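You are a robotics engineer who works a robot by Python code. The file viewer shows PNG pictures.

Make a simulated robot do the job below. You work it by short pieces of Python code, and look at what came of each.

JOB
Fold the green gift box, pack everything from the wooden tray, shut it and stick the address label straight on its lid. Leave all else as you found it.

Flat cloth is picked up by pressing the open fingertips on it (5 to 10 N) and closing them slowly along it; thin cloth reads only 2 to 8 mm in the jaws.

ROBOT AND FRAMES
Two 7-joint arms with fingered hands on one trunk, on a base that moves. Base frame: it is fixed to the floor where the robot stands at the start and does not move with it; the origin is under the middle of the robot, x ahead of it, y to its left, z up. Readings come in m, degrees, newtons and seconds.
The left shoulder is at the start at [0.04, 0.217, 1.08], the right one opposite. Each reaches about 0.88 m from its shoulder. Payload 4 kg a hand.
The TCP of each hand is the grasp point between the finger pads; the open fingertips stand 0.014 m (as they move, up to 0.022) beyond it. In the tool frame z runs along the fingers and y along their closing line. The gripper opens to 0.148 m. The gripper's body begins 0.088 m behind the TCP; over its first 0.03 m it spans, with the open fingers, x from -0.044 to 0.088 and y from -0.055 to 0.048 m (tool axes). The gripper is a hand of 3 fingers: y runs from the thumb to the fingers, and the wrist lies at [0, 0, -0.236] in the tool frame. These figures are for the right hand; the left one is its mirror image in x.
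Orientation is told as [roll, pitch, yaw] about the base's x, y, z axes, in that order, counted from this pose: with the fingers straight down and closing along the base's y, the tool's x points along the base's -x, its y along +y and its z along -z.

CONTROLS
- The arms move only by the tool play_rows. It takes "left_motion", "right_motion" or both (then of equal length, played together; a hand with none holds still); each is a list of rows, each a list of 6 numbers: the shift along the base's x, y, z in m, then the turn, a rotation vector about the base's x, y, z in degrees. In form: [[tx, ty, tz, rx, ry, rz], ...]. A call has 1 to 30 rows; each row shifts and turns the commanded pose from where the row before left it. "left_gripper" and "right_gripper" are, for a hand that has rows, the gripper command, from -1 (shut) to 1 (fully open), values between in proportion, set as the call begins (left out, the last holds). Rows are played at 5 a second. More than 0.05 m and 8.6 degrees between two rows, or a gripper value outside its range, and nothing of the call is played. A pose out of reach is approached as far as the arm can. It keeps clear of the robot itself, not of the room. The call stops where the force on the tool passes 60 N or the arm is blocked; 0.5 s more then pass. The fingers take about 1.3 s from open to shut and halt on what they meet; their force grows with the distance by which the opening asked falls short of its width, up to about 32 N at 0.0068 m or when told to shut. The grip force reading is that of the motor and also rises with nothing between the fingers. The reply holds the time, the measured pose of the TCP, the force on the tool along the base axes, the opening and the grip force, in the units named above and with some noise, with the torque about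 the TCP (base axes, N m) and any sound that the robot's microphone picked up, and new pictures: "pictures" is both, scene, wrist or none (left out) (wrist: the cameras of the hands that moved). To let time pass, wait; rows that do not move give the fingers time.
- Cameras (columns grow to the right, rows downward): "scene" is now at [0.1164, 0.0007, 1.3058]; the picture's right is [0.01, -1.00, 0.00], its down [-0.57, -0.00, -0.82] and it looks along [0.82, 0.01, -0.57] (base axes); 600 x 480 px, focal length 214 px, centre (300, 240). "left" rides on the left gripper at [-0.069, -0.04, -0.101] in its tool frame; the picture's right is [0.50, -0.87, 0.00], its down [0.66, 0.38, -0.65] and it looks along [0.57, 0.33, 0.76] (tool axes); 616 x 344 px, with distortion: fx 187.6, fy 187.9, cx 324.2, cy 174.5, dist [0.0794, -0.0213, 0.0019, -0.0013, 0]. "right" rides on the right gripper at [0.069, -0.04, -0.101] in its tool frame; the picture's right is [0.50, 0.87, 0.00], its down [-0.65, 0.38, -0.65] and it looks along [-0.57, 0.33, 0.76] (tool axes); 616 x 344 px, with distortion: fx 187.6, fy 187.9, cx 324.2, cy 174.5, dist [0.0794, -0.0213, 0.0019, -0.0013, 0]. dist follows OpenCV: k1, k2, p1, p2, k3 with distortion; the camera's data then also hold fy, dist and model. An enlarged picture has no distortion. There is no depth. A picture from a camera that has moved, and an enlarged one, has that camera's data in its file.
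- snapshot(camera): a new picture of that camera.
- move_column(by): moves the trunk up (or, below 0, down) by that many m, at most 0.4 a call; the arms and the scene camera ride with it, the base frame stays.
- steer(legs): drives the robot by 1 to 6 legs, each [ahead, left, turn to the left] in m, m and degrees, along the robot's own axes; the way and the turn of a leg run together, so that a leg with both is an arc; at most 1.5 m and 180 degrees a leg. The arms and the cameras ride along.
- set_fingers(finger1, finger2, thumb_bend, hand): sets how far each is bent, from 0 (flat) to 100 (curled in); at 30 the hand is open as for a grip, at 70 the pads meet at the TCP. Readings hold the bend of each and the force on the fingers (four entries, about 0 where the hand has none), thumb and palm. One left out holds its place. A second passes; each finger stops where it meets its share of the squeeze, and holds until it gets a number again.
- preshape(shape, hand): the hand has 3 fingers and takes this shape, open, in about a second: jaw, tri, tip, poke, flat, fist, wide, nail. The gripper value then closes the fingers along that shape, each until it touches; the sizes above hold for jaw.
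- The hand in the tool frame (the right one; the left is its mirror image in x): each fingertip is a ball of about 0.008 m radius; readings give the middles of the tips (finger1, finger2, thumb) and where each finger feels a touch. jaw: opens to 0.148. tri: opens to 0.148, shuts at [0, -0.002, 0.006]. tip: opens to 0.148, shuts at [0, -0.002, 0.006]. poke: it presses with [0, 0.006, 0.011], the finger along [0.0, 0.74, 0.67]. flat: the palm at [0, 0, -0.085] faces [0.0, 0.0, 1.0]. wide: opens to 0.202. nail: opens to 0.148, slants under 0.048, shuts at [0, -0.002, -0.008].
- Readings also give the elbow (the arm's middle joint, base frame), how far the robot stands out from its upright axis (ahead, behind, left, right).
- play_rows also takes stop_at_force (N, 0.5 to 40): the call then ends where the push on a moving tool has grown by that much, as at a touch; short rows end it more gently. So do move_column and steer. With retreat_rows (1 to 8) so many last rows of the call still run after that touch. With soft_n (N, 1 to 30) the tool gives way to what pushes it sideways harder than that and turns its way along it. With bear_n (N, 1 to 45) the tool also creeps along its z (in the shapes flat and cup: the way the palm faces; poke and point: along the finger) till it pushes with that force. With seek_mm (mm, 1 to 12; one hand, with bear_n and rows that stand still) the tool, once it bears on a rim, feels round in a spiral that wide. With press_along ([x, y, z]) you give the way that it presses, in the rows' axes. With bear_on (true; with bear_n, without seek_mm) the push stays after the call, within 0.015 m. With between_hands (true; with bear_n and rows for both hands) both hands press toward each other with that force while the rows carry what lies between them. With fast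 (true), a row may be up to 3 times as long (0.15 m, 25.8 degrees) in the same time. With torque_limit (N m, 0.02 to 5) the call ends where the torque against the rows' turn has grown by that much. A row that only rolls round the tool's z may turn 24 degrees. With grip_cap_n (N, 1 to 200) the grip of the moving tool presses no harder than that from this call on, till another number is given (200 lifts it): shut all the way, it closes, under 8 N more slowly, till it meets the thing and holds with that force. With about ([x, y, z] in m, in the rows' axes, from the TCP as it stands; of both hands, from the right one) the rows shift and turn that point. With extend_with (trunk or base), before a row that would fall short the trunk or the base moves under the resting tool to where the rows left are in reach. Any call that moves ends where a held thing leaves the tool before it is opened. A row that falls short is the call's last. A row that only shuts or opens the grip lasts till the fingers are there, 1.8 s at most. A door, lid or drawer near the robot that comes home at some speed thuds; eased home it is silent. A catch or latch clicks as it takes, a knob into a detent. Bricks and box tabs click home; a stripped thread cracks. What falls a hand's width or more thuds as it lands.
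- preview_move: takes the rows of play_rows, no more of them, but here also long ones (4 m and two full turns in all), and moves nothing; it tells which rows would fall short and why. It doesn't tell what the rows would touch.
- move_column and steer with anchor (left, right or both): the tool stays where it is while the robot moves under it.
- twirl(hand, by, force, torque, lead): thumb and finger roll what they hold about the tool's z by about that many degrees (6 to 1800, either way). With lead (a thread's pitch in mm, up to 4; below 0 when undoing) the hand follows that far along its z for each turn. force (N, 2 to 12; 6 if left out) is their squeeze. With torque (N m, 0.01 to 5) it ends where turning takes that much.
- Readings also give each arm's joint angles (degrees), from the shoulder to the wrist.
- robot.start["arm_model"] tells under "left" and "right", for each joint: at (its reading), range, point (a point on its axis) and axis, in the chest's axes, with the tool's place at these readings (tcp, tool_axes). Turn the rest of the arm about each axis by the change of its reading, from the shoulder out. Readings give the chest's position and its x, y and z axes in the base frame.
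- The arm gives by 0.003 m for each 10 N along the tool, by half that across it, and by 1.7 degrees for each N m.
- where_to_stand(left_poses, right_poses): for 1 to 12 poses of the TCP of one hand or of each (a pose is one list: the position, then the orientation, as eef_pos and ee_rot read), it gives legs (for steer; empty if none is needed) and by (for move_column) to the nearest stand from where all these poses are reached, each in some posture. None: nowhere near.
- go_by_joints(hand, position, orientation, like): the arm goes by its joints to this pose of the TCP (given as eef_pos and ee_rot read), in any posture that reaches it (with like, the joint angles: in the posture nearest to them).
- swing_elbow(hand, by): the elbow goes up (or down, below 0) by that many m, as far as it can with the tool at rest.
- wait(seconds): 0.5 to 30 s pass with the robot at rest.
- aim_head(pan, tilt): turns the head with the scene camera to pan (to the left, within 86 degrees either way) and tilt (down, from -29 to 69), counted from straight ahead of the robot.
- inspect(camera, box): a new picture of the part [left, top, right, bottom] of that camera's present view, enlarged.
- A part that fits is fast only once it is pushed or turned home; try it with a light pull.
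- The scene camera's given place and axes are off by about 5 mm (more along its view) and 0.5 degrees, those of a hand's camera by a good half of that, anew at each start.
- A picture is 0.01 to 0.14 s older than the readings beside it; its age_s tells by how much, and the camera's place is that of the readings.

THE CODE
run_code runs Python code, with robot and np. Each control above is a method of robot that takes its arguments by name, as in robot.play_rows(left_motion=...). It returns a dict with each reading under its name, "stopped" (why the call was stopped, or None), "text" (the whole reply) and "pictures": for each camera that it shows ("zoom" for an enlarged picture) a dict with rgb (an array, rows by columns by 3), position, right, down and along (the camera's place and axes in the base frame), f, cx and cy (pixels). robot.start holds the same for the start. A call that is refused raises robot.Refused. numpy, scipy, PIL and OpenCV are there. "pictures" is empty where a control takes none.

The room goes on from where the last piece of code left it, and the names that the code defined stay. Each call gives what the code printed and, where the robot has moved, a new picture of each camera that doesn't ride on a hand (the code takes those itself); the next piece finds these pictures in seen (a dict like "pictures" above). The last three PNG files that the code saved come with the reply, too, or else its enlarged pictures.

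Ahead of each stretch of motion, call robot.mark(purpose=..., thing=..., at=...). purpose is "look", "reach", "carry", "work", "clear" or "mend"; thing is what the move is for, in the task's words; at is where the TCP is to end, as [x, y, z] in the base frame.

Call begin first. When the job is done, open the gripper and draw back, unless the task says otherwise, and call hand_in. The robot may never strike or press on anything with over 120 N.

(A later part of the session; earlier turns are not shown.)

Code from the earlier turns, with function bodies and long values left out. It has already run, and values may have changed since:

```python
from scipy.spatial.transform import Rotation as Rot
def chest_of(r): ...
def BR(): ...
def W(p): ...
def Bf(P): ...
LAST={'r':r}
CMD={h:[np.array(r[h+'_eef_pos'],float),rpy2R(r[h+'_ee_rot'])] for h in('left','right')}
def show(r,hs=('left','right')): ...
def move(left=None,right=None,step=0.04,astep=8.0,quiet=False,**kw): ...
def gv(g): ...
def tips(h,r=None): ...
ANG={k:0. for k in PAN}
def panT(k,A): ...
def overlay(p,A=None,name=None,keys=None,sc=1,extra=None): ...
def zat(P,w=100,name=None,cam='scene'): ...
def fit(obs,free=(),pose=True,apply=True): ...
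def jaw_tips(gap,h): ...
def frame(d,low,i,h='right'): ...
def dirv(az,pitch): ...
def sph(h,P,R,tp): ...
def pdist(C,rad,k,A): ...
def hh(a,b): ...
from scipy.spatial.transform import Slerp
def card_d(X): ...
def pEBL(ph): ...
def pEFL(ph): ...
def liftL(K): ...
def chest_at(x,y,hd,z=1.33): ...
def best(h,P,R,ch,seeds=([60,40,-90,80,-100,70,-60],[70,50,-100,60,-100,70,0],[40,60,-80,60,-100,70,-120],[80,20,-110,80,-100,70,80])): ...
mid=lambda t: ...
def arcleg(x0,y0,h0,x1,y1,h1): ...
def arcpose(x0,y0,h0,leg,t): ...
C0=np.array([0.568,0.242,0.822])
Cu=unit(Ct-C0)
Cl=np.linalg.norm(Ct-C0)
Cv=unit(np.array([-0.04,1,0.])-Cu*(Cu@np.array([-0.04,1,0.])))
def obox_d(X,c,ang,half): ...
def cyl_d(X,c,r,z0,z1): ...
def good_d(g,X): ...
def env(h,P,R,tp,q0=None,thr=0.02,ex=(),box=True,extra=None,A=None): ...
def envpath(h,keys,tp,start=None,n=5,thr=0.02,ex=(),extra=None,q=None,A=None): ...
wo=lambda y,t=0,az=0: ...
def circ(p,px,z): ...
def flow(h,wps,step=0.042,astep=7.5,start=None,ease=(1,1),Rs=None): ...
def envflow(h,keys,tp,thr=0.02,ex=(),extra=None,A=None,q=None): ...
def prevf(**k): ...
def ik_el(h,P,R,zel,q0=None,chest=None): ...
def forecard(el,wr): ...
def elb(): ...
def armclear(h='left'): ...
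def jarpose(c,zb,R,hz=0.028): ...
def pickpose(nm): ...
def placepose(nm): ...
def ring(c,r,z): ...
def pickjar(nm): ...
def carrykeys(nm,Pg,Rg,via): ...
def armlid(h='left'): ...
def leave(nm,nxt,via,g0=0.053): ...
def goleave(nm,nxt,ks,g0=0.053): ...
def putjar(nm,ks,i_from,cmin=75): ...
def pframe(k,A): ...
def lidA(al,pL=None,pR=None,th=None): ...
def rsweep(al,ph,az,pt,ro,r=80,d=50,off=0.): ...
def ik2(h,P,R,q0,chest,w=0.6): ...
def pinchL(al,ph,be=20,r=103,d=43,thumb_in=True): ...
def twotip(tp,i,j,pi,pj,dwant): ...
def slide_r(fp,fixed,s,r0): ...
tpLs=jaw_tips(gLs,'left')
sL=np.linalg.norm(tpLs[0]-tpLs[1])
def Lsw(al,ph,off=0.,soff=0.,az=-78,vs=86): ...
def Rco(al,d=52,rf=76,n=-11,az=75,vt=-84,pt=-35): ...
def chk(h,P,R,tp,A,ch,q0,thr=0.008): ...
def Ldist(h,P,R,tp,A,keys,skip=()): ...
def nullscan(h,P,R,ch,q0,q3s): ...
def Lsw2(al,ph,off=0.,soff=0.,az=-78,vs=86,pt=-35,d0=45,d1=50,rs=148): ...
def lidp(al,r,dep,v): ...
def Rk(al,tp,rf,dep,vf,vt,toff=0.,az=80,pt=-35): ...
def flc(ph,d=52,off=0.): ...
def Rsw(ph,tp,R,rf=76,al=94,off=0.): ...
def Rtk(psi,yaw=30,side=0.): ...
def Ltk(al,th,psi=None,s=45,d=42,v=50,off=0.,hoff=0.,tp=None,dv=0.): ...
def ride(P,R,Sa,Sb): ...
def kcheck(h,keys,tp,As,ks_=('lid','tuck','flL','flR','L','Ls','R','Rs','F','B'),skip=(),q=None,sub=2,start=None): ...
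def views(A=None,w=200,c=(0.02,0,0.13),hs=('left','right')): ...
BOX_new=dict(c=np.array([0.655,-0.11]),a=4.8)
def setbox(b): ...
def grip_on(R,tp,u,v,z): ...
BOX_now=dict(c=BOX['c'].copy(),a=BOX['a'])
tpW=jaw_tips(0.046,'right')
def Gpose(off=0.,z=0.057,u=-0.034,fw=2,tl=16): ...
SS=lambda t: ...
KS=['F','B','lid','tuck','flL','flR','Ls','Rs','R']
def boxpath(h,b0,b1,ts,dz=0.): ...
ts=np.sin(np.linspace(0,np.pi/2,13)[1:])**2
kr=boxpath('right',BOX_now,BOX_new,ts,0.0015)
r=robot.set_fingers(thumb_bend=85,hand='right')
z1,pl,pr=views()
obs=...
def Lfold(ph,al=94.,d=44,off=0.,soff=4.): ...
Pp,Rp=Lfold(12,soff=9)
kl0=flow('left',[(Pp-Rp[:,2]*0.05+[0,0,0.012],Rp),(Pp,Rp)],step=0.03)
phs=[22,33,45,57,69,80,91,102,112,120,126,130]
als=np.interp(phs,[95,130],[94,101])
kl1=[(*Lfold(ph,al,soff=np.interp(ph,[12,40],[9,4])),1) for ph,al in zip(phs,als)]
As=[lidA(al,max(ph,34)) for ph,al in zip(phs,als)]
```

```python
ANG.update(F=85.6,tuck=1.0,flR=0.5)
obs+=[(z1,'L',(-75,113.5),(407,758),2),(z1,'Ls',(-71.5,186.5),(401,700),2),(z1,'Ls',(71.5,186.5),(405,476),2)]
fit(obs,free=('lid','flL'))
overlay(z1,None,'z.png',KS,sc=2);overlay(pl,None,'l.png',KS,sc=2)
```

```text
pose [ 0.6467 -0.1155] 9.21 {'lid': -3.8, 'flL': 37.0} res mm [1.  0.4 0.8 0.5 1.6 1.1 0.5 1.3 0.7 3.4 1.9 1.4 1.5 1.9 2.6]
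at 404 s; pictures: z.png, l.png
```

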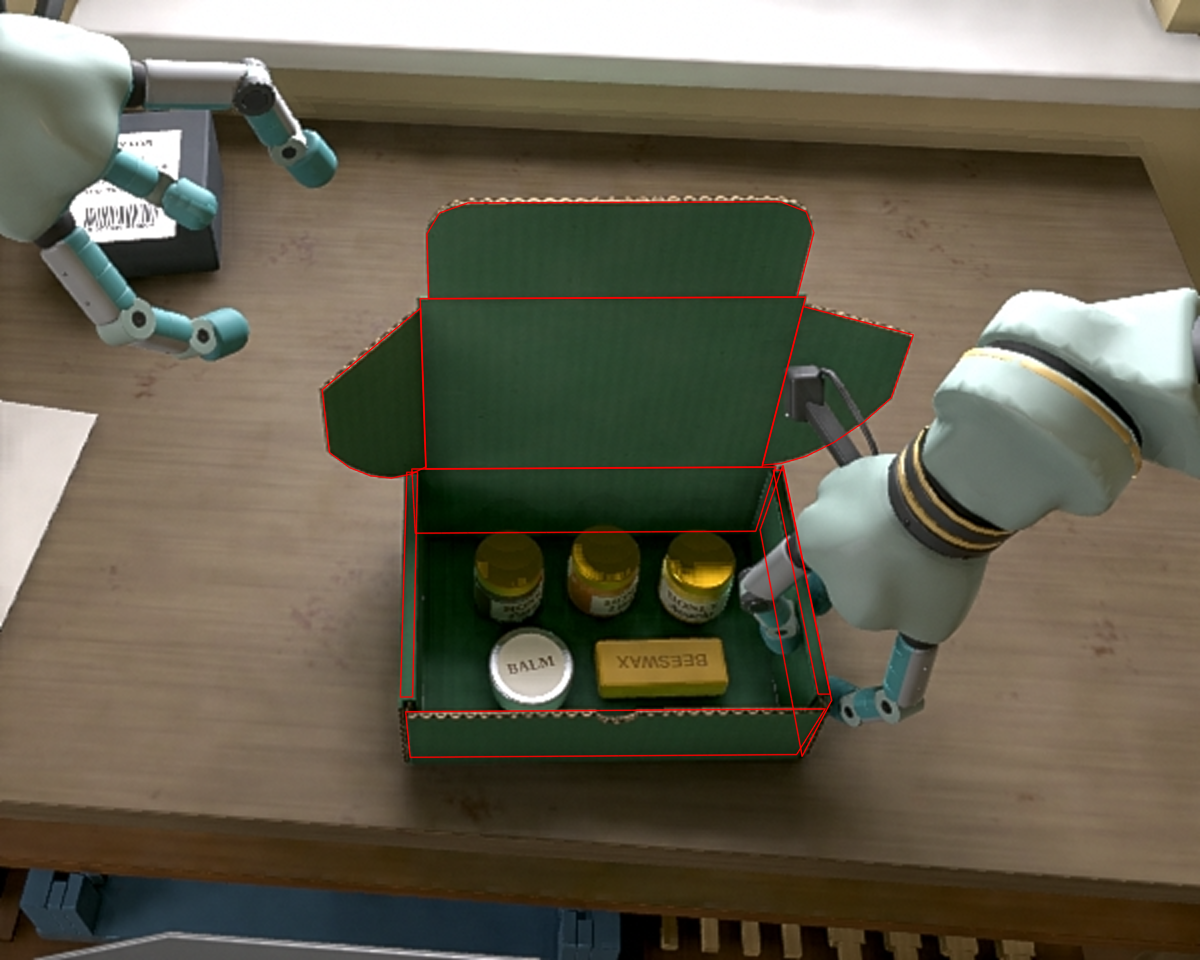

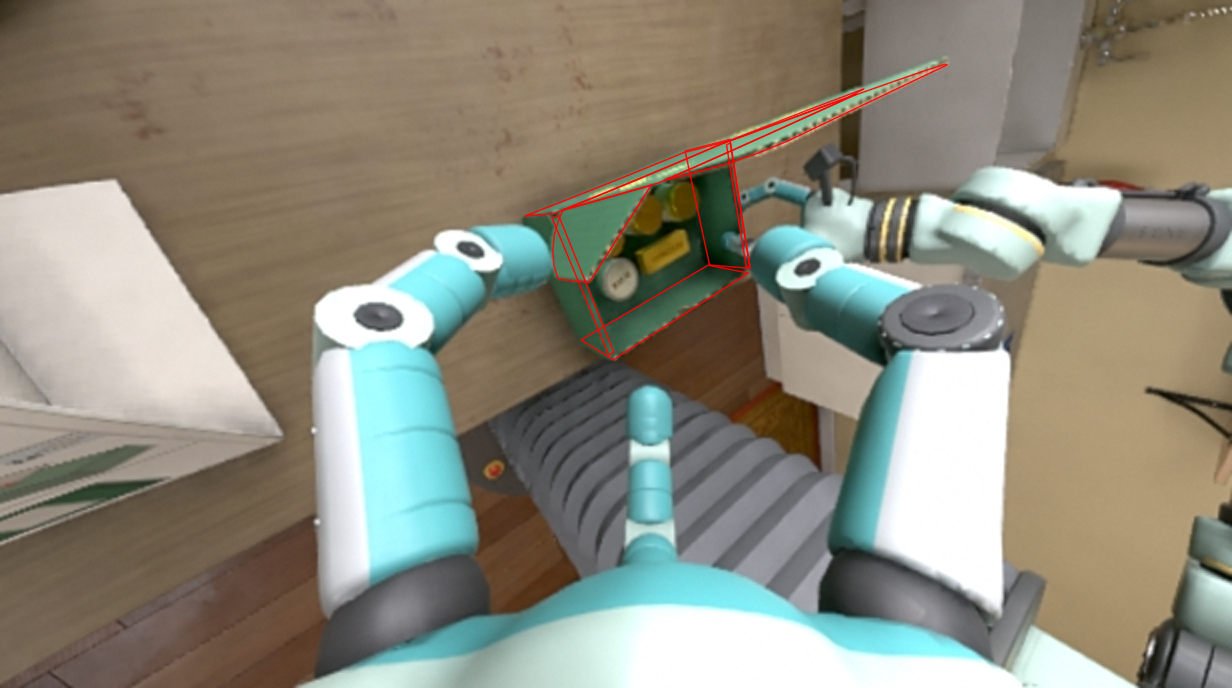

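```python
Pp,Rp=Lfold(14,soff=10)
kl0=flow('left',[(Pp-Rp[:,2]*0.05+[0,0,0.012],Rp),(Pp,Rp)],step=0.03,ease=(1,0))
kl1=[(*Lfold(ph,al,soff=np.interp(ph,[12,40],[10,4])),1) for ph,al in zip(phs,als)]
print([Ldist('left',k[0],k[1],tpLs,{},['lid','tuck','flL'])[0] for k in kl0]);prevf(left=kl0+kl1)
robot.mark(purpose='work',thing='left flap of the lid',at=[float(x) for x in kl1[-1][0]])
r=move(left=kl0+kl1,right=[(CMD['right'][0]-[0,0,0.002],CMD['right'][1],3)]);armclear()
print((Bf(tips('left'))*1000).round())
z1,pl=views(lidA(101,130),hs=('left',))
```

```text
[np.float64(61.0), np.float64(45.1), np.float64(28.8), np.float64(19.2), np.float64(9.6)]
every row is in reach
t 407.7 stopped: None
  > left joints allow a turn about the tool's z of: [280.0, -200.0]
  > right joints allow a turn about the tool's z of: [250.0, -140.0]
left box mm [ 44.3  57.7 199.7] W [ 0.6812 -0.0515  1.0197] err [ 0.4 -1.8  0.6] rot [-46.1, 36.4, 56.0] F(box) [-0.2  2.2  0.5] gap 0.0763 gf 0.1 ff [2.1, 0.1, 0.0, 0.0, 0.0, 0.0]
   q [66.3, 40.9, -88.7, 105.9, -115.1, 29.2, 33.5] elbow [0.4342, 0.3518, 1.2074]
right box mm [ -34.4 -105.7   67.5] W [ 0.6297 -0.2254  0.8875] err [-0.4 -0.9  1. ] rot [-15.9, 1.9, -175.7] F(box) [ 0.1 -0.6  0. ] gap 0.0201 gf 12.7 ff [7.4, 5.6, 0.0, 0.1, 12.0, 0.1]
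   q [86.6, 37.0, -126.9, 102.5, -109.5, 43.4, -33.8] elbow [0.5422, -0.4941, 1.2879]
elbow [0.4342, 0.3518, 1.2074] arm-card 130
[[ 47.  80. 160.]
 [  5.  33. 207.]
 [ 82.  46. 223.]]
at 408 s; pictures: scene, z.png, l.png
```

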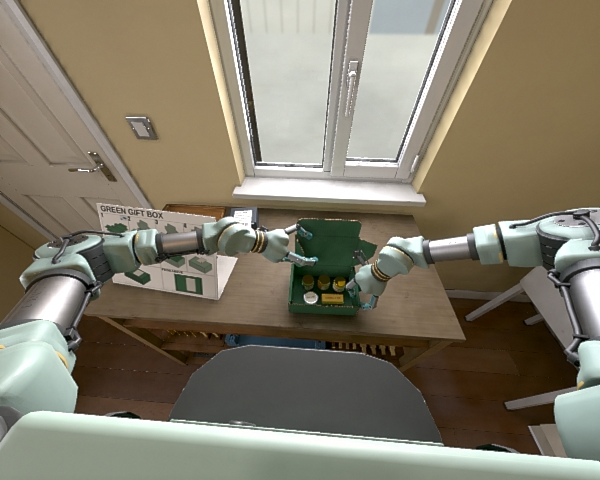

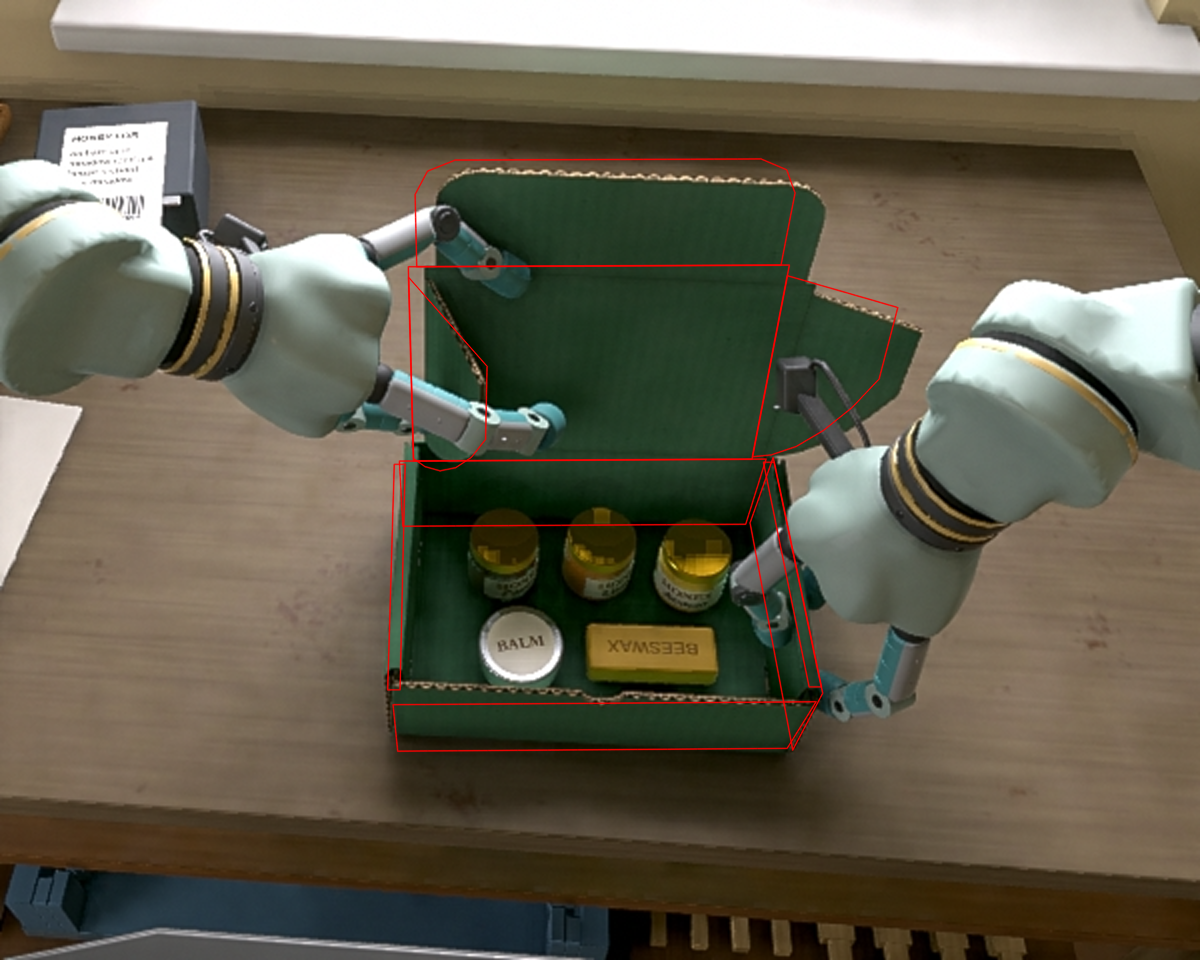

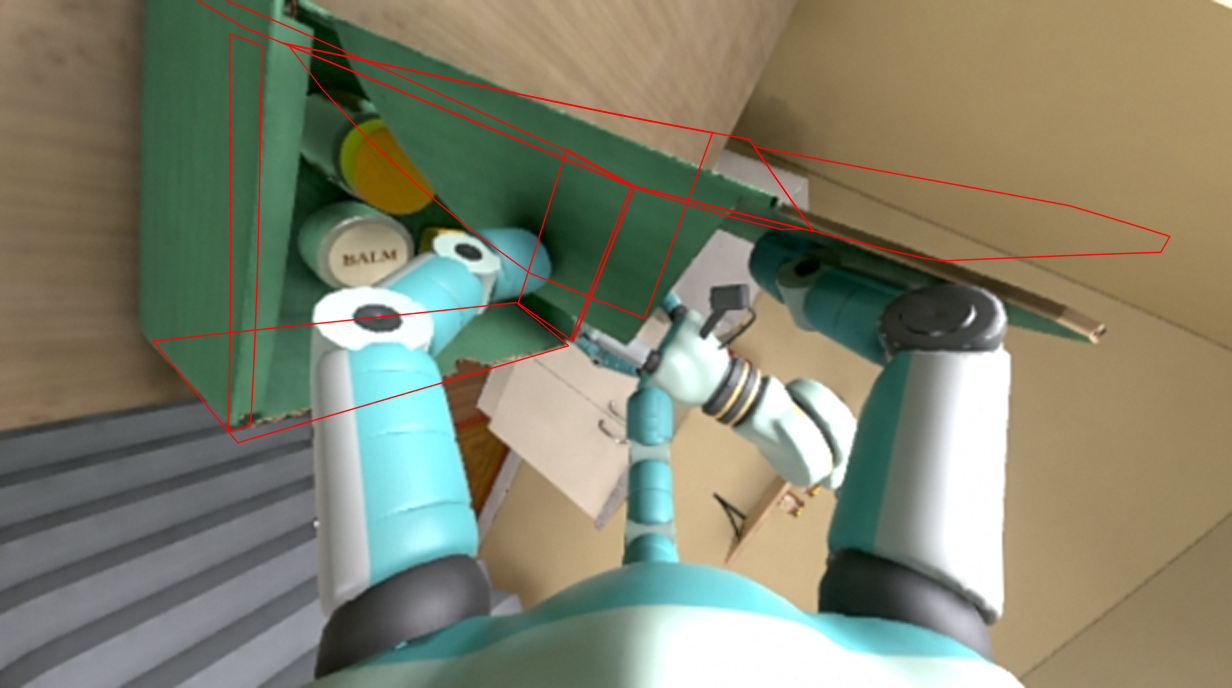

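```python
ANG['flL']=118
obs=[(z1,'F',(-147,110.5),(393,684),2),(z1,'F',(-147,-110.5),(812,698),2),(z1,'lid',(290,102),(427,265),2),(z1,'lid',(290,-102),(816,281),2),
(z1,'flR',(261.5,-166),(921,329),2),(z1,'flL',(261.5,166),(485,387),2),(z1,'tuck',(356.5,77),(474,172),2),(z1,'L',(-75,113.5),(390,732),2),(z1,'Ls',(71.5,186.5),(407,444),2),
(pl,'flL',(261.5,166),(632,343),2),(pl,'F',(-147,110.5),(238,424),2),(pl,'lid',(290,102),(777,203),2),(pl,'lid',(146.5,102),(300,8),2)]
fit(obs,free=('lid','flL'));overlay(pl,None,'l.png',KS,sc=2);print((Bf(tips('left'))*1000).round())
def Lc(al,ph,d=44,rf=78,rt=136,toff=1.,az=-88,pt=-40,off=0.):
    dep,v=flc(ph,d,off);f=lidp(al,rf,dep,v);fp=lambda vt:lidp(al,rt,-10.8-toff,vt)
    dd=np.linalg.norm(fp(v)-f);vt=v-np.sqrt(max(sL**2-dd**2,0))*1000
    return twotip(tpLs,0,2,f,fp(vt),dirv(az,pt))
q=np.array(LAST['r']['left_joint angles']);ch=chest_of(LAST['r'])
for az in (-80,-90,-100):
  for ph,rf in ((60,92),(90,92),(120,90),(145,80),(165,72)):
    P,R=Lc(92,ph,rf=rf,az=az);print(az,ph,end=' ');chk('left',P,R,tpLs,lidA(92,ph),ch,q,thr=0.004)
```

```text
pose [ 0.653  -0.1185] 6.03 {'lid': -4.4, 'flL': 122.2} res mm [0.7 2.2 3.  2.7 0.7 1.6 0.8 1.4 2.2 3.7 1.2 6.2 4.5]
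[[ 37.  87. 160.]
 [ -2.  37. 207.]
 [ 74.  54. 223.]]
-80 60 [[45, 133, 168], [11, 77, 214], [91, 83, 210]] az -89 pt -50 {'th2-lid': 3, 'th3-lid': 1, 'thtip-lid': 1, 'th2-tuck': 0, 'th3-tuck': 0, 'thtip-tuck': 4, 'f13-flL': 4, 'f1tip-flL': 0} card 107 q [75, 36, -88, 90, -92, 60, 4] 0
-80 90 [[33, 113, 168], [14, 57, 222], [91, 76, 210]] az -85 pt -45 {'th2-lid': 2, 'th3-lid': 0, 'thtip-lid': 1, 'th2-tuck': -1, 'th3-tuck': 0, 'thtip-tuck': 4, 'f1tip-flL': 0} card 103 q [71, 37, -85, 93, -92, 54, 17] 0
-80 120 [[34, 89, 166], [14, 35, 221], [91, 54, 210]] az -84 pt -43 {'th2-lid': 1, 'th3-lid': 0, 'thtip-lid': 1, 'th2-tuck': -2, 'th3-tuck': -1, 'thtip-tuck': 4, 'f1tip-flL': 0} card 115 q [71, 35, -86, 93, -94, 50, 22] 0
-80 145 [[43, 72, 156], [12, 22, 210], [91, 38, 210]] az -79 pt -38 {'th2-lid': -1, 'th3-lid': -1, 'thtip-lid': 1, 'th1-tuck': -6, 'th2-tuck': -3, 'th3-tuck': -2, 'thtip-tuck': 4, 'f1tip-flL': 0} card 114 q [67, 35, -85, 95, -96, 41, 19] 0
-80 165 [[55, 62, 147], [12, 18, 198], [91, 28, 210]] az -77 pt -34 {'th2-lid': -3, 'th3-lid': -2, 'thtip-lid': 1, 'th1-tuck': -10, 'th2-tuck': -4, 'th3-tuck': -2, 'thtip-tuck': 4, 'f13-flL': 3, 'f1tip-flL': 0} card 106 q [63, 35, -83, 94, -94, 36, 7] 0
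-90 60 [[45, 133, 168], [11, 82, 220], [91, 83, 210]] az -97 pt -46 {'th3-lid': 1, 'thtip-lid': 1, 'th2-tuck': 2, 'th3-tuck': 2, 'thtip-tuck': 4, 'f1tip-flL': 0} card 85 q [72, 35, -83, 83, -86, 68, -9] 0
-90 90 [[33, 113, 168], [14, 62, 227], [91, 76, 210]] az -91 pt -41 {'th2-lid': 2, 'th3-lid': 1, 'thtip-lid': 1, 'th2-tuck': 0, 'th3-tuck': 1, 'thtip-tuck': 4, 'f1tip-flL': 0} card 80 q [67, 36, -80, 87, -85, 59, 5] 0
-90 120 [[34, 89, 166], [14, 40, 226], [91, 54, 210]] az -89 pt -39 {'th2-lid': 2, 'th3-lid': 1, 'thtip-lid': 1, 'th2-tuck': 0, 'th3-tuck': 1, 'thtip-tuck': 4, 'f1tip-flL': 0} card 92 q [67, 34, -80, 88, -86, 55, 9] 0
-90 145 [[43, 72, 156], [11, 28, 215], [91, 38, 210]] az -85 pt -35 {'th2-lid': 0, 'th3-lid': 0, 'thtip-lid': 1, 'th1-tuck': 2, 'th2-tuck': -1, 'th3-tuck': 0, 'thtip-tuck': 4, 'f13-flL': 4, 'f1tip-flL': 0} card 88 q [62, 34, -78, 89, -87, 49, 1] 0
-90 165 [[55, 62, 147], [11, 25, 203], [91, 28, 210]] az -85 pt -31 {'th2-lid': -1, 'th3-lid': 0, 'thtip-lid': 1, 'th1-tuck': -3, 'th2-tuck': -2, 'th3-tuck': 0, 'thtip-tuck': 4, 'f13-flL': 2, 'f1tip-flL': 0} card 79 q [58, 33, -73, 86, -84, 48, -14] 0
-100 60 [[45, 133, 168], [12, 87, 225], [91, 83, 210]] az -103 pt -42 {'th3-lid': 2, 'thtip-lid': 1, 'th2-tuck': 4, 'th3-tuck': 2, 'thtip-tuck': 4, 'f1tip-flL': 0} card 66 q [70, 33, -80, 76, -82, 75, -19] 0
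-100 90 [[33, 113, 168], [14, 67, 231], [91, 76, 210]] az -95 pt -37 {'th2-lid': 3, 'th3-lid': 1, 'thtip-lid': 1, 'th2-tuck': 2, 'th3-tuck': 2, 'thtip-tuck': 4, 'f1tip-flL': 0} card 60 q [65, 35, -76, 82, -81, 65, -4] 0
-100 120 [[34, 89, 166], [14, 45, 229], [91, 54, 210]] az -94 pt -36 {'th2-lid': 2, 'th3-lid': 1, 'thtip-lid': 1, 'th2-tuck': 1, 'th3-tuck': 1, 'thtip-tuck': 4, 'f1tip-flL': 0} card 72 q [64, 33, -76, 83, -82, 61, -2] 0
-100 145 [[43, 72, 156], [11, 34, 219], [91, 38, 210]] az -91 pt -31 {'th2-lid': 1, 'th3-lid': 1, 'thtip-lid': 1, 'th2-tuck': 0, 'th3-tuck': 1, 'thtip-tuck': 4, 'f13-flL': 3, 'f1tip-flL': 0} card 66 q [60, 32, -72, 82, -81, 58, -12] 0
-100 165 [[55, 62, 147], [11, 32, 207], [91, 28, 210]] az -92 pt -28 {'th2-lid': 1, 'th3-lid': 1, 'thtip-lid': 1, 'th2-tuck': 1, 'th3-tuck': 1, 'thtip-tuck': 4, 'f12-flL': 4, 'f13-flL': 1, 'f1tip-flL': 0} card 56 q [56, 30, -68, 78, -79, 60, -28] 0
at 408 s; pictures: l.png
```

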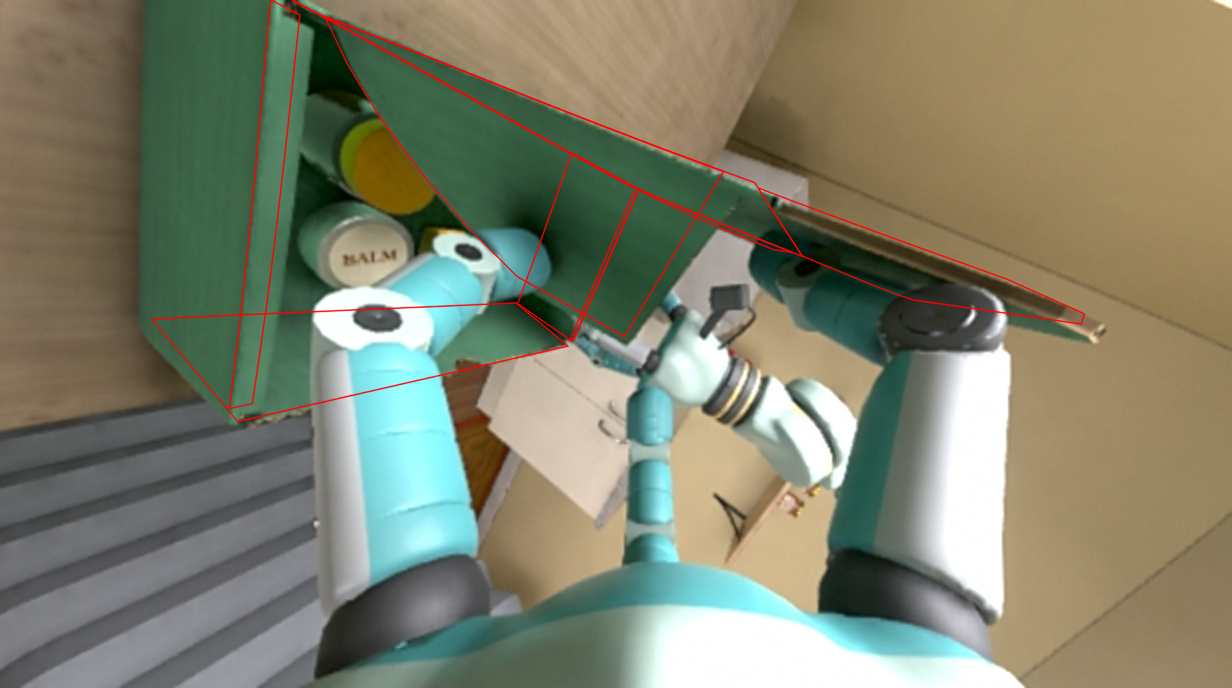

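```python
P0,R0_=CMD['left'];Pq,Rq=Lc(94,50,rf=92,az=-96,toff=7)
sl=Slerp([0,1],Rot.from_matrix([R0_,Rq]));SS=lambda t:sl(t).as_matrix()
kl=flow('left',[(P0+BR()@[-0.002,0.04,0.012],SS(0.05)),(P0+BR()@[0.004,0.078,0.028],SS(0.4))],step=0.02)
for k in kl: print((Bf(k[0]+tpLs@k[1].T)*1000).round().astype(int).tolist(),Ldist('left',k[0],k[1],tpLs,{'flL':60},['lid','tuck'])[0],Ldist('left',k[0],k[1],tpLs,{'flL':60},['flL'])[0])
kcheck('left',kl[-1:],tpLs,{'flL':60});prevf(left=kl)
robot.mark(purpose='work',thing='left flap of the lid',at=[float(x) for x in kl[-1][0]])
r=move(left=kl);armclear()
z1,pl=views({'flL':65},hs=('left',))
```

```text
[[37, 97, 161], [-4, 48, 209], [73, 64, 225]] 4.3 -8.8
[[36, 112, 165], [-5, 63, 213], [72, 79, 229]] 5.7 -8.7
[[36, 131, 172], [-5, 82, 220], [73, 97, 234]] 5.0 -8.3
[[37, 150, 179], [-3, 102, 229], [76, 114, 239]] 10.6 8.2
[[38, 163, 185], [-1, 114, 236], [79, 124, 242]] 19.1 19.6
[[38, 168, 188], [1, 120, 239], [80, 129, 243]] 23.3 25.2
0 [39, 144, 227] 23.3 thtip tuck card 70 [67, 47, -79, 98, -87, 51, -2] 0
every row is in reach
t 409.7 stopped: None
  > left joints allow a turn about the tool's z of: [170.0, -240.0]
left box mm [ 40.  141.8 227.8] W [0.6778 0.0267 1.0478] err [ 1.2 -1.6  0.7] rot [-34.7, 39.8, 57.8] F(box) [-0.3 -0.4  0.1] gap 0.0763 gf 0.0 ff [0.0, 0.1, 0.0, 0.0, 0.0, 0.0]
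   q [72.3, 47.8, -86.9, 99.1, -81.2, 46.3, -2.7] elbow [0.4168, 0.3853, 1.2447]
elbow [0.4168, 0.3853, 1.2447] arm-card 95
at 410 s; pictures: scene, z.png, l.png
```

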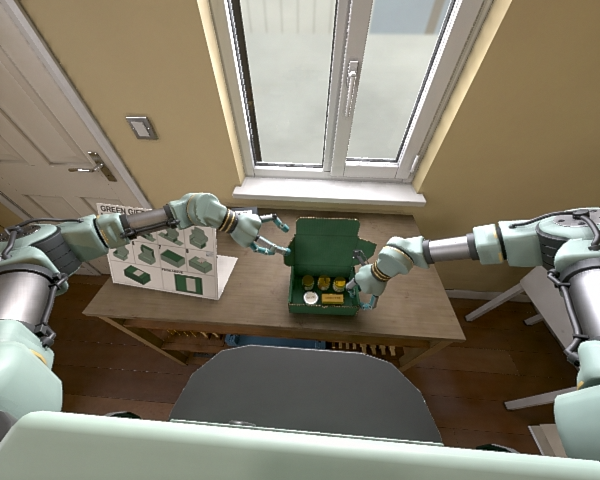

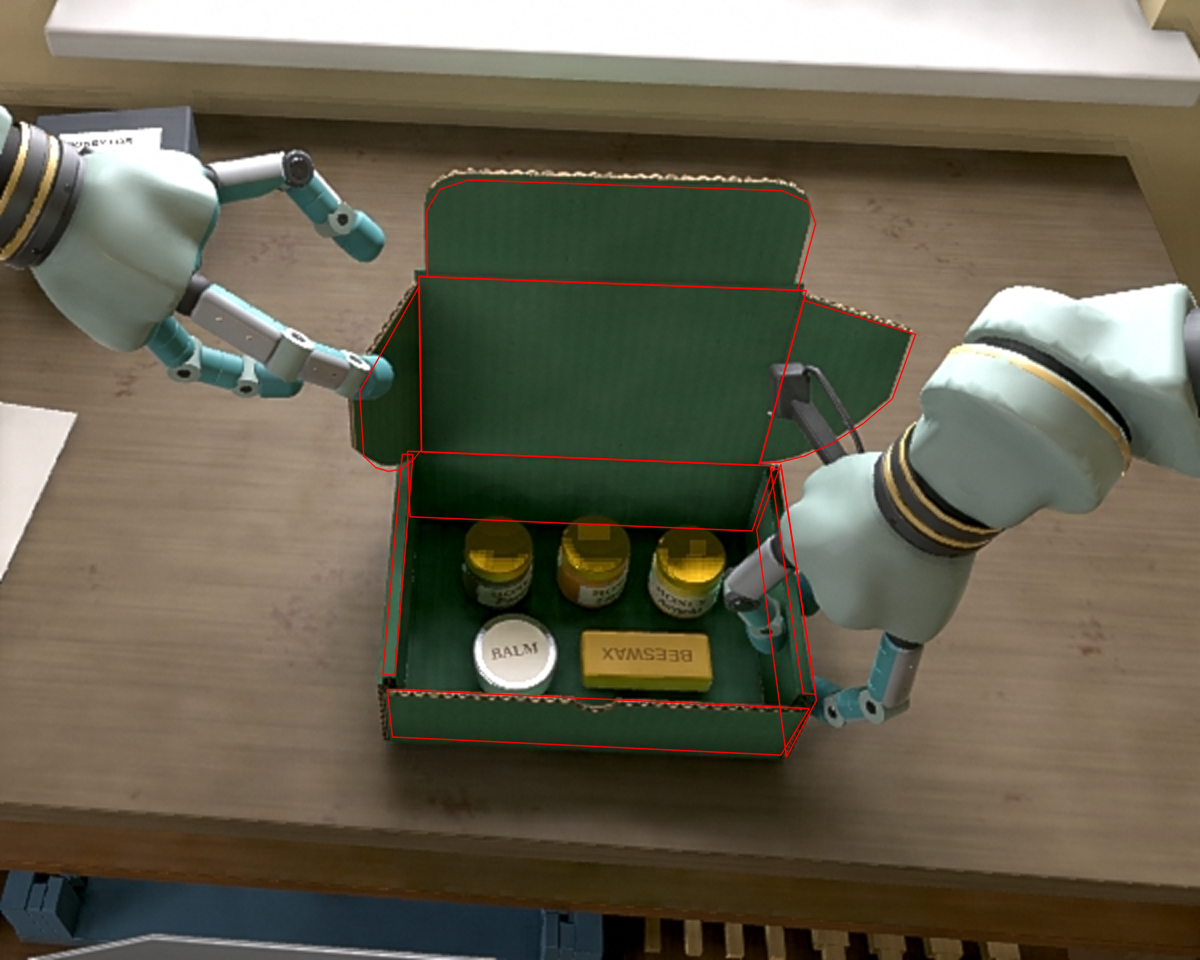

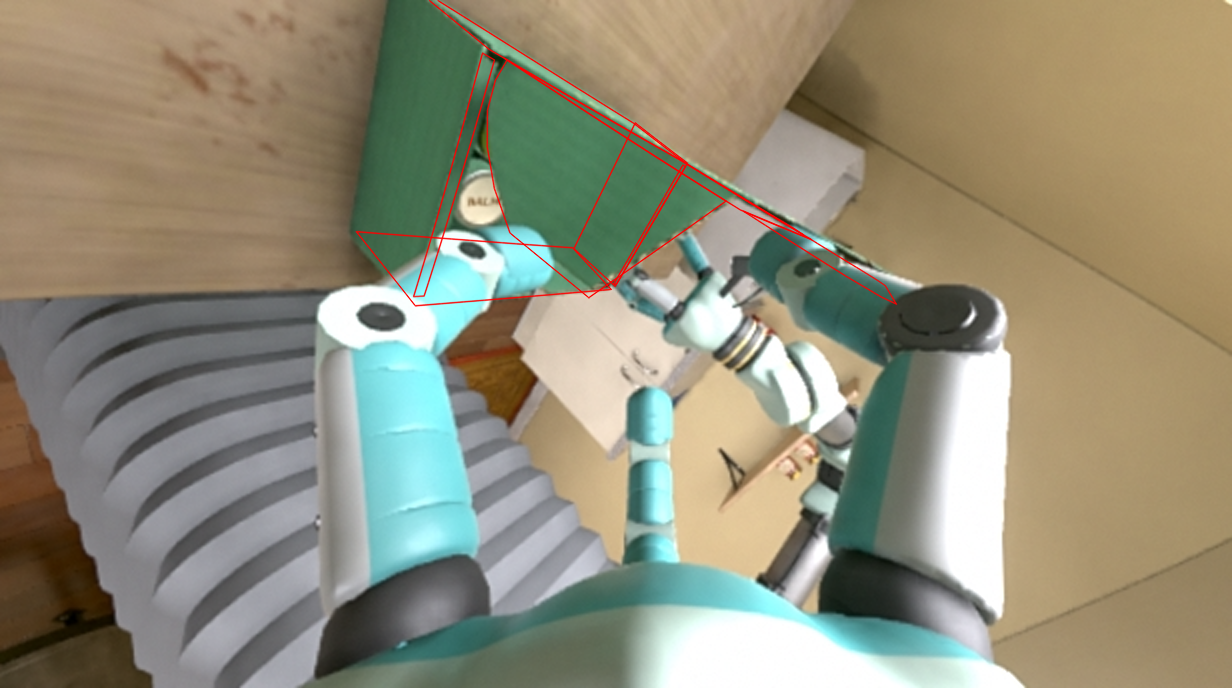

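```python
ANG['flL']=60
obs=[(z1,'F',(-147,110.5),(388,691),2),(z1,'F',(-147,-110.5),(809,707),2),(z1,'lid',(290,102),(416,272),2),(z1,'lid',(290,-102),(802,287),2),
(z1,'flR',(261.5,-166),(911,331),2),(z1,'flL',(210,166),(353,448),2),(z1,'tuck',(356.5,77),(463,172),2),(z1,'L',(-75,113.5),(386,738),2),(z1,'Ls',(71.5,186.5),(402,453),2),
(pl,'flL',(261.5,166),(590,295),2),(pl,'L',(-75,113.5),(354,232),2),(pl,'lid',(146.5,102),(500,57),2)]
fit(obs,free=('lid','flL'))
def flapsim(h,P,R,tp,k,al,ph0):
    n,C,rad=sph(h,P,R,tp);base=lidA(al)
    for ph in np.arange(ph0,181,1.):
        d=pdist(C,rad,k,{**base,k:ph})
        if d.min()>-0.0003:
            i=d.argmin();Rk,t=panT(k,{**ANG,**base,k:ph});Q=((Bf(C[i])-t)@Rk)*1000
            return ph,n[i],round(d.min()*1000),(round(Q[0]-146.5),round(abs(Q[1])-102),round(Q[2]))
    return 181,
def Pin(h,al,dep,v,rr,pt,ro=0.,az=90):
    s=-1 if h=='left' else 1
    d=dirv(s*az,pt);R=frame(d,np.array([np.cos(np.radians(ro)),0,np.sin(np.radians(ro))]),2,h)
    return W(lidp(al,rr,dep,-s*v))-R@[0,0,0.006],R
gP=0.066;tpP=jaw_tips(gP,'left');q=np.array(LAST['r']['left_joint angles']);ch=chest_of(LAST['r']);ph=58
for dep,v,rr,pt,ro,g in ((22,168,92,-47,8,gP),(20,150,82,-45,5,gP),(18,130,78,-43,2,gP),(17,110,77,-41,0,gP),(16,90,77,-39,0,gP),(15,70,78,-37,0,gP),(12,65,79,-36,0,0.045),(6,65,79,-36,0,0.025),(2,65,79,-36,0,0.008)):
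    tp=jaw_tips(g,'left');P,R=Pin('left',95,dep,v,rr,pt,ro);s=flapsim('left',P,R,tp,'flL',95,ph);ph=s[0];print(s,end=' ');q=chk('left',P,R,tp,lidA(95,ph),ch,q,thr=0.0)
    print('      lid',Ldist('left',P,R,tp,lidA(95),['lid','tuck']),'wall',Ldist('left',P,R,tp,{},['L','Ls','B']))
print((Bf(tips('left'))*1000).round())
```

```text
pose [ 0.6531 -0.1181] 6.36 {'lid': -5.7, 'flL': 60.6} res mm [1.  0.3 0.6 1.2 1.2 1.2 1.7 0.5 1.3 2.1 2.1 0.9]
(np.float64(59.0), 'f2tip', 0, (113, 62, -9)) [[43, 195, 143], [36, 144, 191], [101, 165, 171]] az -90 pt -47 {} card 36 q [73, 42, -91, 82, -77, 59, 3] 0
      lid (np.float64(54.5), np.str_('f2tip'), 'lid') wall (np.float64(95.8), np.str_('f1tip'), 'L')
(np.float64(74.0), 'f2tip', 0, (104, 50, -9)) [[43, 176, 132], [39, 126, 182], [102, 148, 160]] az -90 pt -45 {'f2tip-flL': 0} card 26 q [71, 40, -90, 81, -76, 57, 4] 0
      lid (np.float64(41.0), np.str_('thtip'), 'lid') wall (np.float64(74.3), np.str_('f1tip'), 'L')
(np.float64(99.0), 'f2tip', 0, (102, 40, -9)) [[43, 155, 127], [42, 106, 179], [104, 129, 155]] az -90 pt -43 {'f2tip-flL': 0} card 24 q [69, 38, -89, 79, -75, 56, 6] 0
      lid (np.float64(25.5), np.str_('thtip'), 'lid') wall (np.float64(56.2), np.str_('f1tip'), 'Ls')
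(np.float64(126.0), 'f2tip', 0, (102, 41, -9)) [[43, 133, 126], [43, 87, 179], [105, 110, 153]] az -90 pt -41 {} card 28 q [68, 36, -88, 78, -73, 54, 7] 0
      lid (np.float64(14.5), np.str_('thtip'), 'lid') wall (np.float64(43.9), np.str_('f1tip'), 'Ls')
(np.float64(144.0), 'f2tip', 0, (103, 51, -9)) [[44, 112, 125], [44, 68, 180], [106, 90, 153]] az -90 pt -39 {} card 35 q [67, 34, -87, 77, -72, 53, 7] 0
      lid (np.float64(12.7), np.str_('th2'), 'lid') wall (np.float64(39.2), np.str_('f1tip'), 'Ls')
(np.float64(154.0), 'f2tip', 0, (104, 65, -9)) [[46, 91, 125], [46, 49, 182], [107, 70, 154]] az -90 pt -37 {'f2tip-flL': 0} card 44 q [66, 32, -86, 76, -71, 52, 7] 0
      lid (np.float64(13.2), np.str_('th2'), 'lid') wall (np.float64(41.8), np.str_('f1tip'), 'Ls')
(np.float64(162.0), 'f2tip', 1, (99, 59, -9)) [[54, 81, 133], [54, 49, 176], [100, 65, 154]] az -90 pt -36 {} card 44 q [65, 31, -85, 75, -71, 52, 5] 0
      lid (np.float64(5.8), np.str_('th2'), 'lid') wall (np.float64(53.0), np.str_('f1tip'), 'B')
(np.float64(172.0), 'f2tip', 0, (92, 49, -9)) [[65, 75, 139], [65, 55, 168], [96, 65, 154]] az -90 pt -36 {'f2tip-flL': 0} card 42 q [65, 30, -85, 73, -70, 53, 4] 0
      lid (np.float64(1.8), np.str_('th2'), 'lid') wall (np.float64(56.7), np.str_('f1tip'), 'B')
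(181,) [[73, 71, 145], [73, 59, 162], [91, 65, 153]] az -90 pt -36 {'f12-lid': -1, 'f13-lid': -1, 'f1tip-lid': -2, 'f2tip-lid': 0, 'th2-lid': -3, 'th3-lid': -2, 'thtip-lid': -1, 'f12-flL': -3, 'f13-flL': -3, 'f1tip-flL': -3, 'f22-flL': -1, 'f23-flL': -1, 'f2tip-flL': -1, 'th2-flL': -1, 'th3-flL': 0} card 40 q [65, 30, -85, 72, -70, 54, 3] 0
      lid (np.float64(-2.7), np.str_('th2'), 'lid') wall (np.float64(61.7), np.str_('f1tip'), 'B')
[[ 40. 165. 189.]
 [  2. 118. 240.]
 [ 81. 126. 244.]]
at 410 s; pictures: none, as the robot has not moved
```

```python
Ctop=C0+Cu*Cl;print(C0,Ctop)
z=zat(np.array([0.68,0.22,1.0]),130,None);overlay(z,None,'z.png',['lid'],sc=2,extra=np.array([C0,Ctop,C0+Cu*Cl*0.5,Ctop+Cv*0.1]))
ph=58;q=np.array(LAST['r']['left_joint angles'])
for dep,v,rr,pt,ro,g,az in ((26,156,100,-52,16,gP,84),(21,142,87,-50,10,gP,84),(18,125,80,-48,5,gP,85),(17,108,78,-46,2,gP,86),(16,90,77,-43,0,gP,87),(15,71,77,-40,0,gP,88),(4,66,78,-39,0,0.008,88)):
    tp=jaw_tips(g,'left');P,R=Pin('left',95,dep,v,rr,pt,ro,az);s=flapsim('left',P,R,tp,'flL',95,ph);ph=s[0];print(s,end=' ');q=chk('left',P,R,tp,lidA(95,ph),ch,q,thr=0.0)
    n,C,rad=sph('left',P,R,tp);d=card_d(C)-rad
    print('      lid',Ldist('left',P,R,tp,lidA(95),['lid','tuck'])[:2],'card',n[d.argmin()],round(d.min()*1000))
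```

```text
[0.568 0.242 0.822] [0.724 0.243 1.084]
(np.float64(73.0), 'f2tip', 0, (116, 60, -9)) [[43, 186, 152], [31, 130, 194], [97, 152, 183]] az -84 pt -52 {} card 53 q [77, 42, -95, 90, -87, 54, 15] 0
      lid (np.float64(42.6), np.str_('thtip')) card cam 54
(np.float64(87.0), 'f2tip', 0, (105, 48, -9)) [[44, 170, 138], [37, 116, 183], [101, 140, 168]] az -84 pt -50 {} card 59 q [74, 40, -94, 88, -86, 52, 17] 0
      lid (np.float64(33.1), np.str_('thtip')) card cam 66
(np.float64(109.0), 'f2tip', 0, (100, 41, -9)) [[45, 152, 131], [41, 99, 178], [104, 125, 159]] az -85 pt -48 {'f2tip-flL': 0} card 54 q [72, 38, -93, 85, -84, 51, 18] 0
      lid (np.float64(21.8), np.str_('thtip')) card body 69
(np.float64(130.0), 'f2tip', 0, (100, 44, -9)) [[44, 133, 128], [43, 82, 177], [105, 109, 156]] az -86 pt -46 {'f2tip-flL': 0} card 54 q [71, 36, -91, 84, -82, 51, 18] 0
      lid (np.float64(13.8), np.str_('thtip')) card body 68
(np.float64(145.0), 'f2tip', 0, (101, 52, -9)) [[44, 114, 126], [44, 65, 178], [106, 91, 154]] az -87 pt -43 {'f2tip-flL': 0} card 54 q [69, 34, -89, 82, -79, 50, 17] 0
      lid (np.float64(11.7), np.str_('th2')) card body 67
(np.float64(155.0), 'f2tip', 1, (102, 65, -9)) [[45, 93, 125], [45, 48, 179], [107, 72, 153]] az -88 pt -40 {} card 56 q [67, 32, -87, 79, -77, 50, 14] 0
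      lid (np.float64(12.4), np.str_('th2')) card body 69
(181,) [[71, 72, 144], [71, 59, 161], [89, 66, 153]] az -88 pt -39 {'th2-lid': -5, 'th3-lid': -4, 'thtip-lid': -3, 'f12-flL': 0, 'f13-flL': -1, 'f1tip-flL': -1, 'th2-flL': -4, 'th3-flL': -2, 'thtip-flL': -1} card 52 q [66, 31, -86, 75, -75, 52, 10] 0
      lid (np.float64(-5.4), np.str_('th2')) card body 65
at 410 s; pictures: z.png
```

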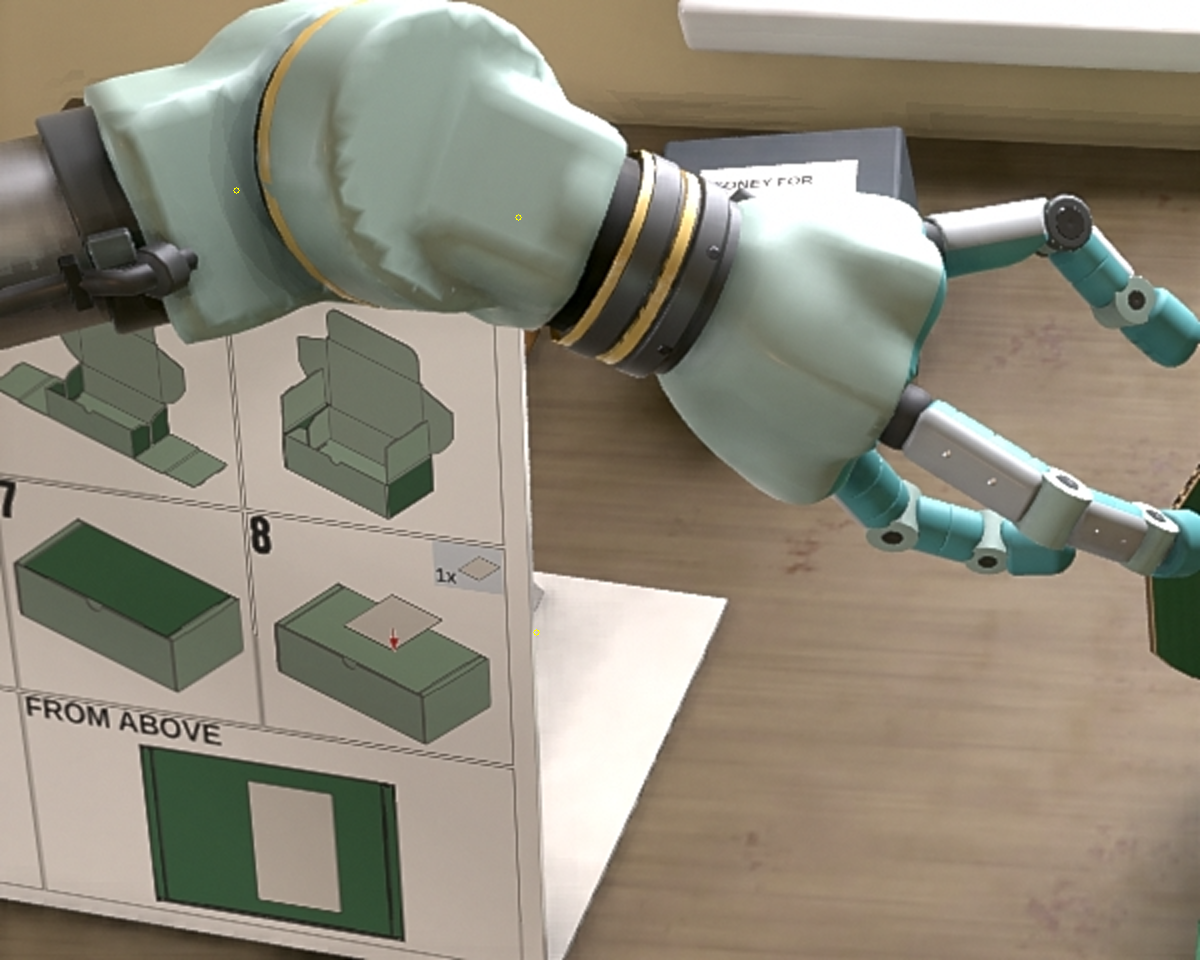

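```python
wp=[Pin('left',95,dep,v,rr,pt,ro,az) for dep,v,rr,pt,ro,az in ((32,174,118,-52,26,82),(24,166,96,-52,15,83),(20,146,85,-50,9,84),(18,125,80,-48,5,85),(17,108,78,-46,2,86),(16,90,77,-43,0,87),(15,72,77,-40,0,88))]
kl=flow('left',wp,step=0.017,astep=7);ph=60
for k in kl:
    s=flapsim('left',k[0],k[1],tpP,'flL',95,ph);ph=s[0];n,C,rad=sph('left',k[0],k[1],tpP);print(s,Ldist('left',k[0],k[1],tpP,lidA(95),['lid','tuck'])[:2],round(1000*min((card_d(C)-rad).min(),card_d(k[0]-k[1][:,2]*0.236)[0]-0.06)))
prevf(left=kl)
```

```text
(np.float64(60.0), 'f1tip', 32, (111, 75, -40)) (np.float64(33.9), np.str_('thtip')) 61
(np.float64(60.0), 'f2tip', 29, (147, 84, 4)) (np.float64(44.3), np.str_('thtip')) 47
(np.float64(60.0), 'f2tip', 20, (137, 82, -6)) (np.float64(54.2), np.str_('thtip')) 38
(np.float64(60.0), 'f2tip', 8, (125, 74, -8)) (np.float64(56.6), np.str_('thtip')) 38
(np.float64(63.0), 'f2tip', 0, (112, 63, -9)) (np.float64(53.6), np.str_('thtip')) 43
(np.float64(74.0), 'f2tip', 0, (105, 52, -9)) (np.float64(43.3), np.str_('thtip')) 56
(np.float64(93.0), 'f2tip', 0, (101, 44, -9)) (np.float64(30.7), np.str_('thtip')) 55
(np.float64(115.0), 'f2tip', 0, (100, 41, -9)) (np.float64(19.3), np.str_('thtip')) 54
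(np.float64(134.0), 'f2tip', 0, (100, 45, -9)) (np.float64(13.3), np.str_('thtip')) 54
(np.float64(147.0), 'f2tip', 0, (101, 54, -9)) (np.float64(11.5), np.str_('th2')) 54
(np.float64(152.0), 'f2tip', 0, (102, 61, -9)) (np.float64(12.1), np.str_('th2')) 55
(np.float64(154.0), 'f2tip', 0, (102, 64, -9)) (np.float64(12.4), np.str_('th2')) 55
every row is in reach
at 410 s; pictures: scene
```

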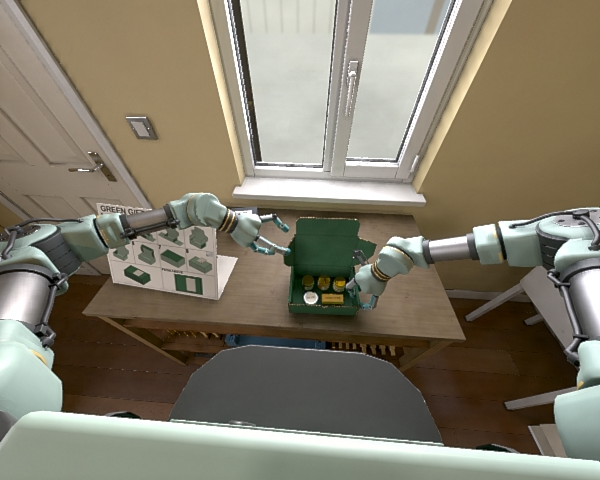

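```python
robot.mark(purpose='work',thing='left flap of the lid',at=[float(x) for x in kl[-1][0]])
r=move(left=kl,left_gripper=gv(gP));armclear();show(r,['right']);print((Bf(tips('left'))*1000).round())
z1,pl=views({'flL':150},hs=('left',))
```

```text
t 412.7 stopped: None
  > left joints allow a turn about the tool's z of: [180.0, -220.0]
left box mm [ 65.4  74.7 156.9] W [ 0.7098 -0.0366  0.9769] err [-0.2 -1.9  0.5] rot [-1.6, 49.9, 96.2] F(box) [-1.4  1.4 -0.3] gap 0.066 gf 0.1 ff [1.1, 0.0, 0.0, 0.0, 0.0, 0.0]
   q [67.6, 32.7, -88.2, 80.3, -76.5, 48.9, 14.6] elbow [0.4667, 0.3079, 1.2042]
elbow [0.4667, 0.3079, 1.2042] arm-card 58
t 412.7 stopped: None
  > left joints allow a turn about the tool's z of: [180.0, -220.0]
right box mm [ -35.2 -104.1   67.4] W [ 0.6296 -0.2254  0.8874] err [-0.5 -0.9  0.9] rot [-15.9, 1.9, -175.7] F(box) [-0.7 -0.8  0.8] gap 0.02 gf 13.9 ff [7.5, 5.7, 0.1, 0.0, 13.3, 0.0]
   q [86.5, 37.0, -126.9, 102.4, -109.6, 43.3, -33.8] elbow [0.5424, -0.4924, 1.2887]
[[ 45.  93. 126.]
 [ 44.  46. 181.]
 [107.  72. 153.]]
at 413 s; pictures: scene, z.png, l.png
```

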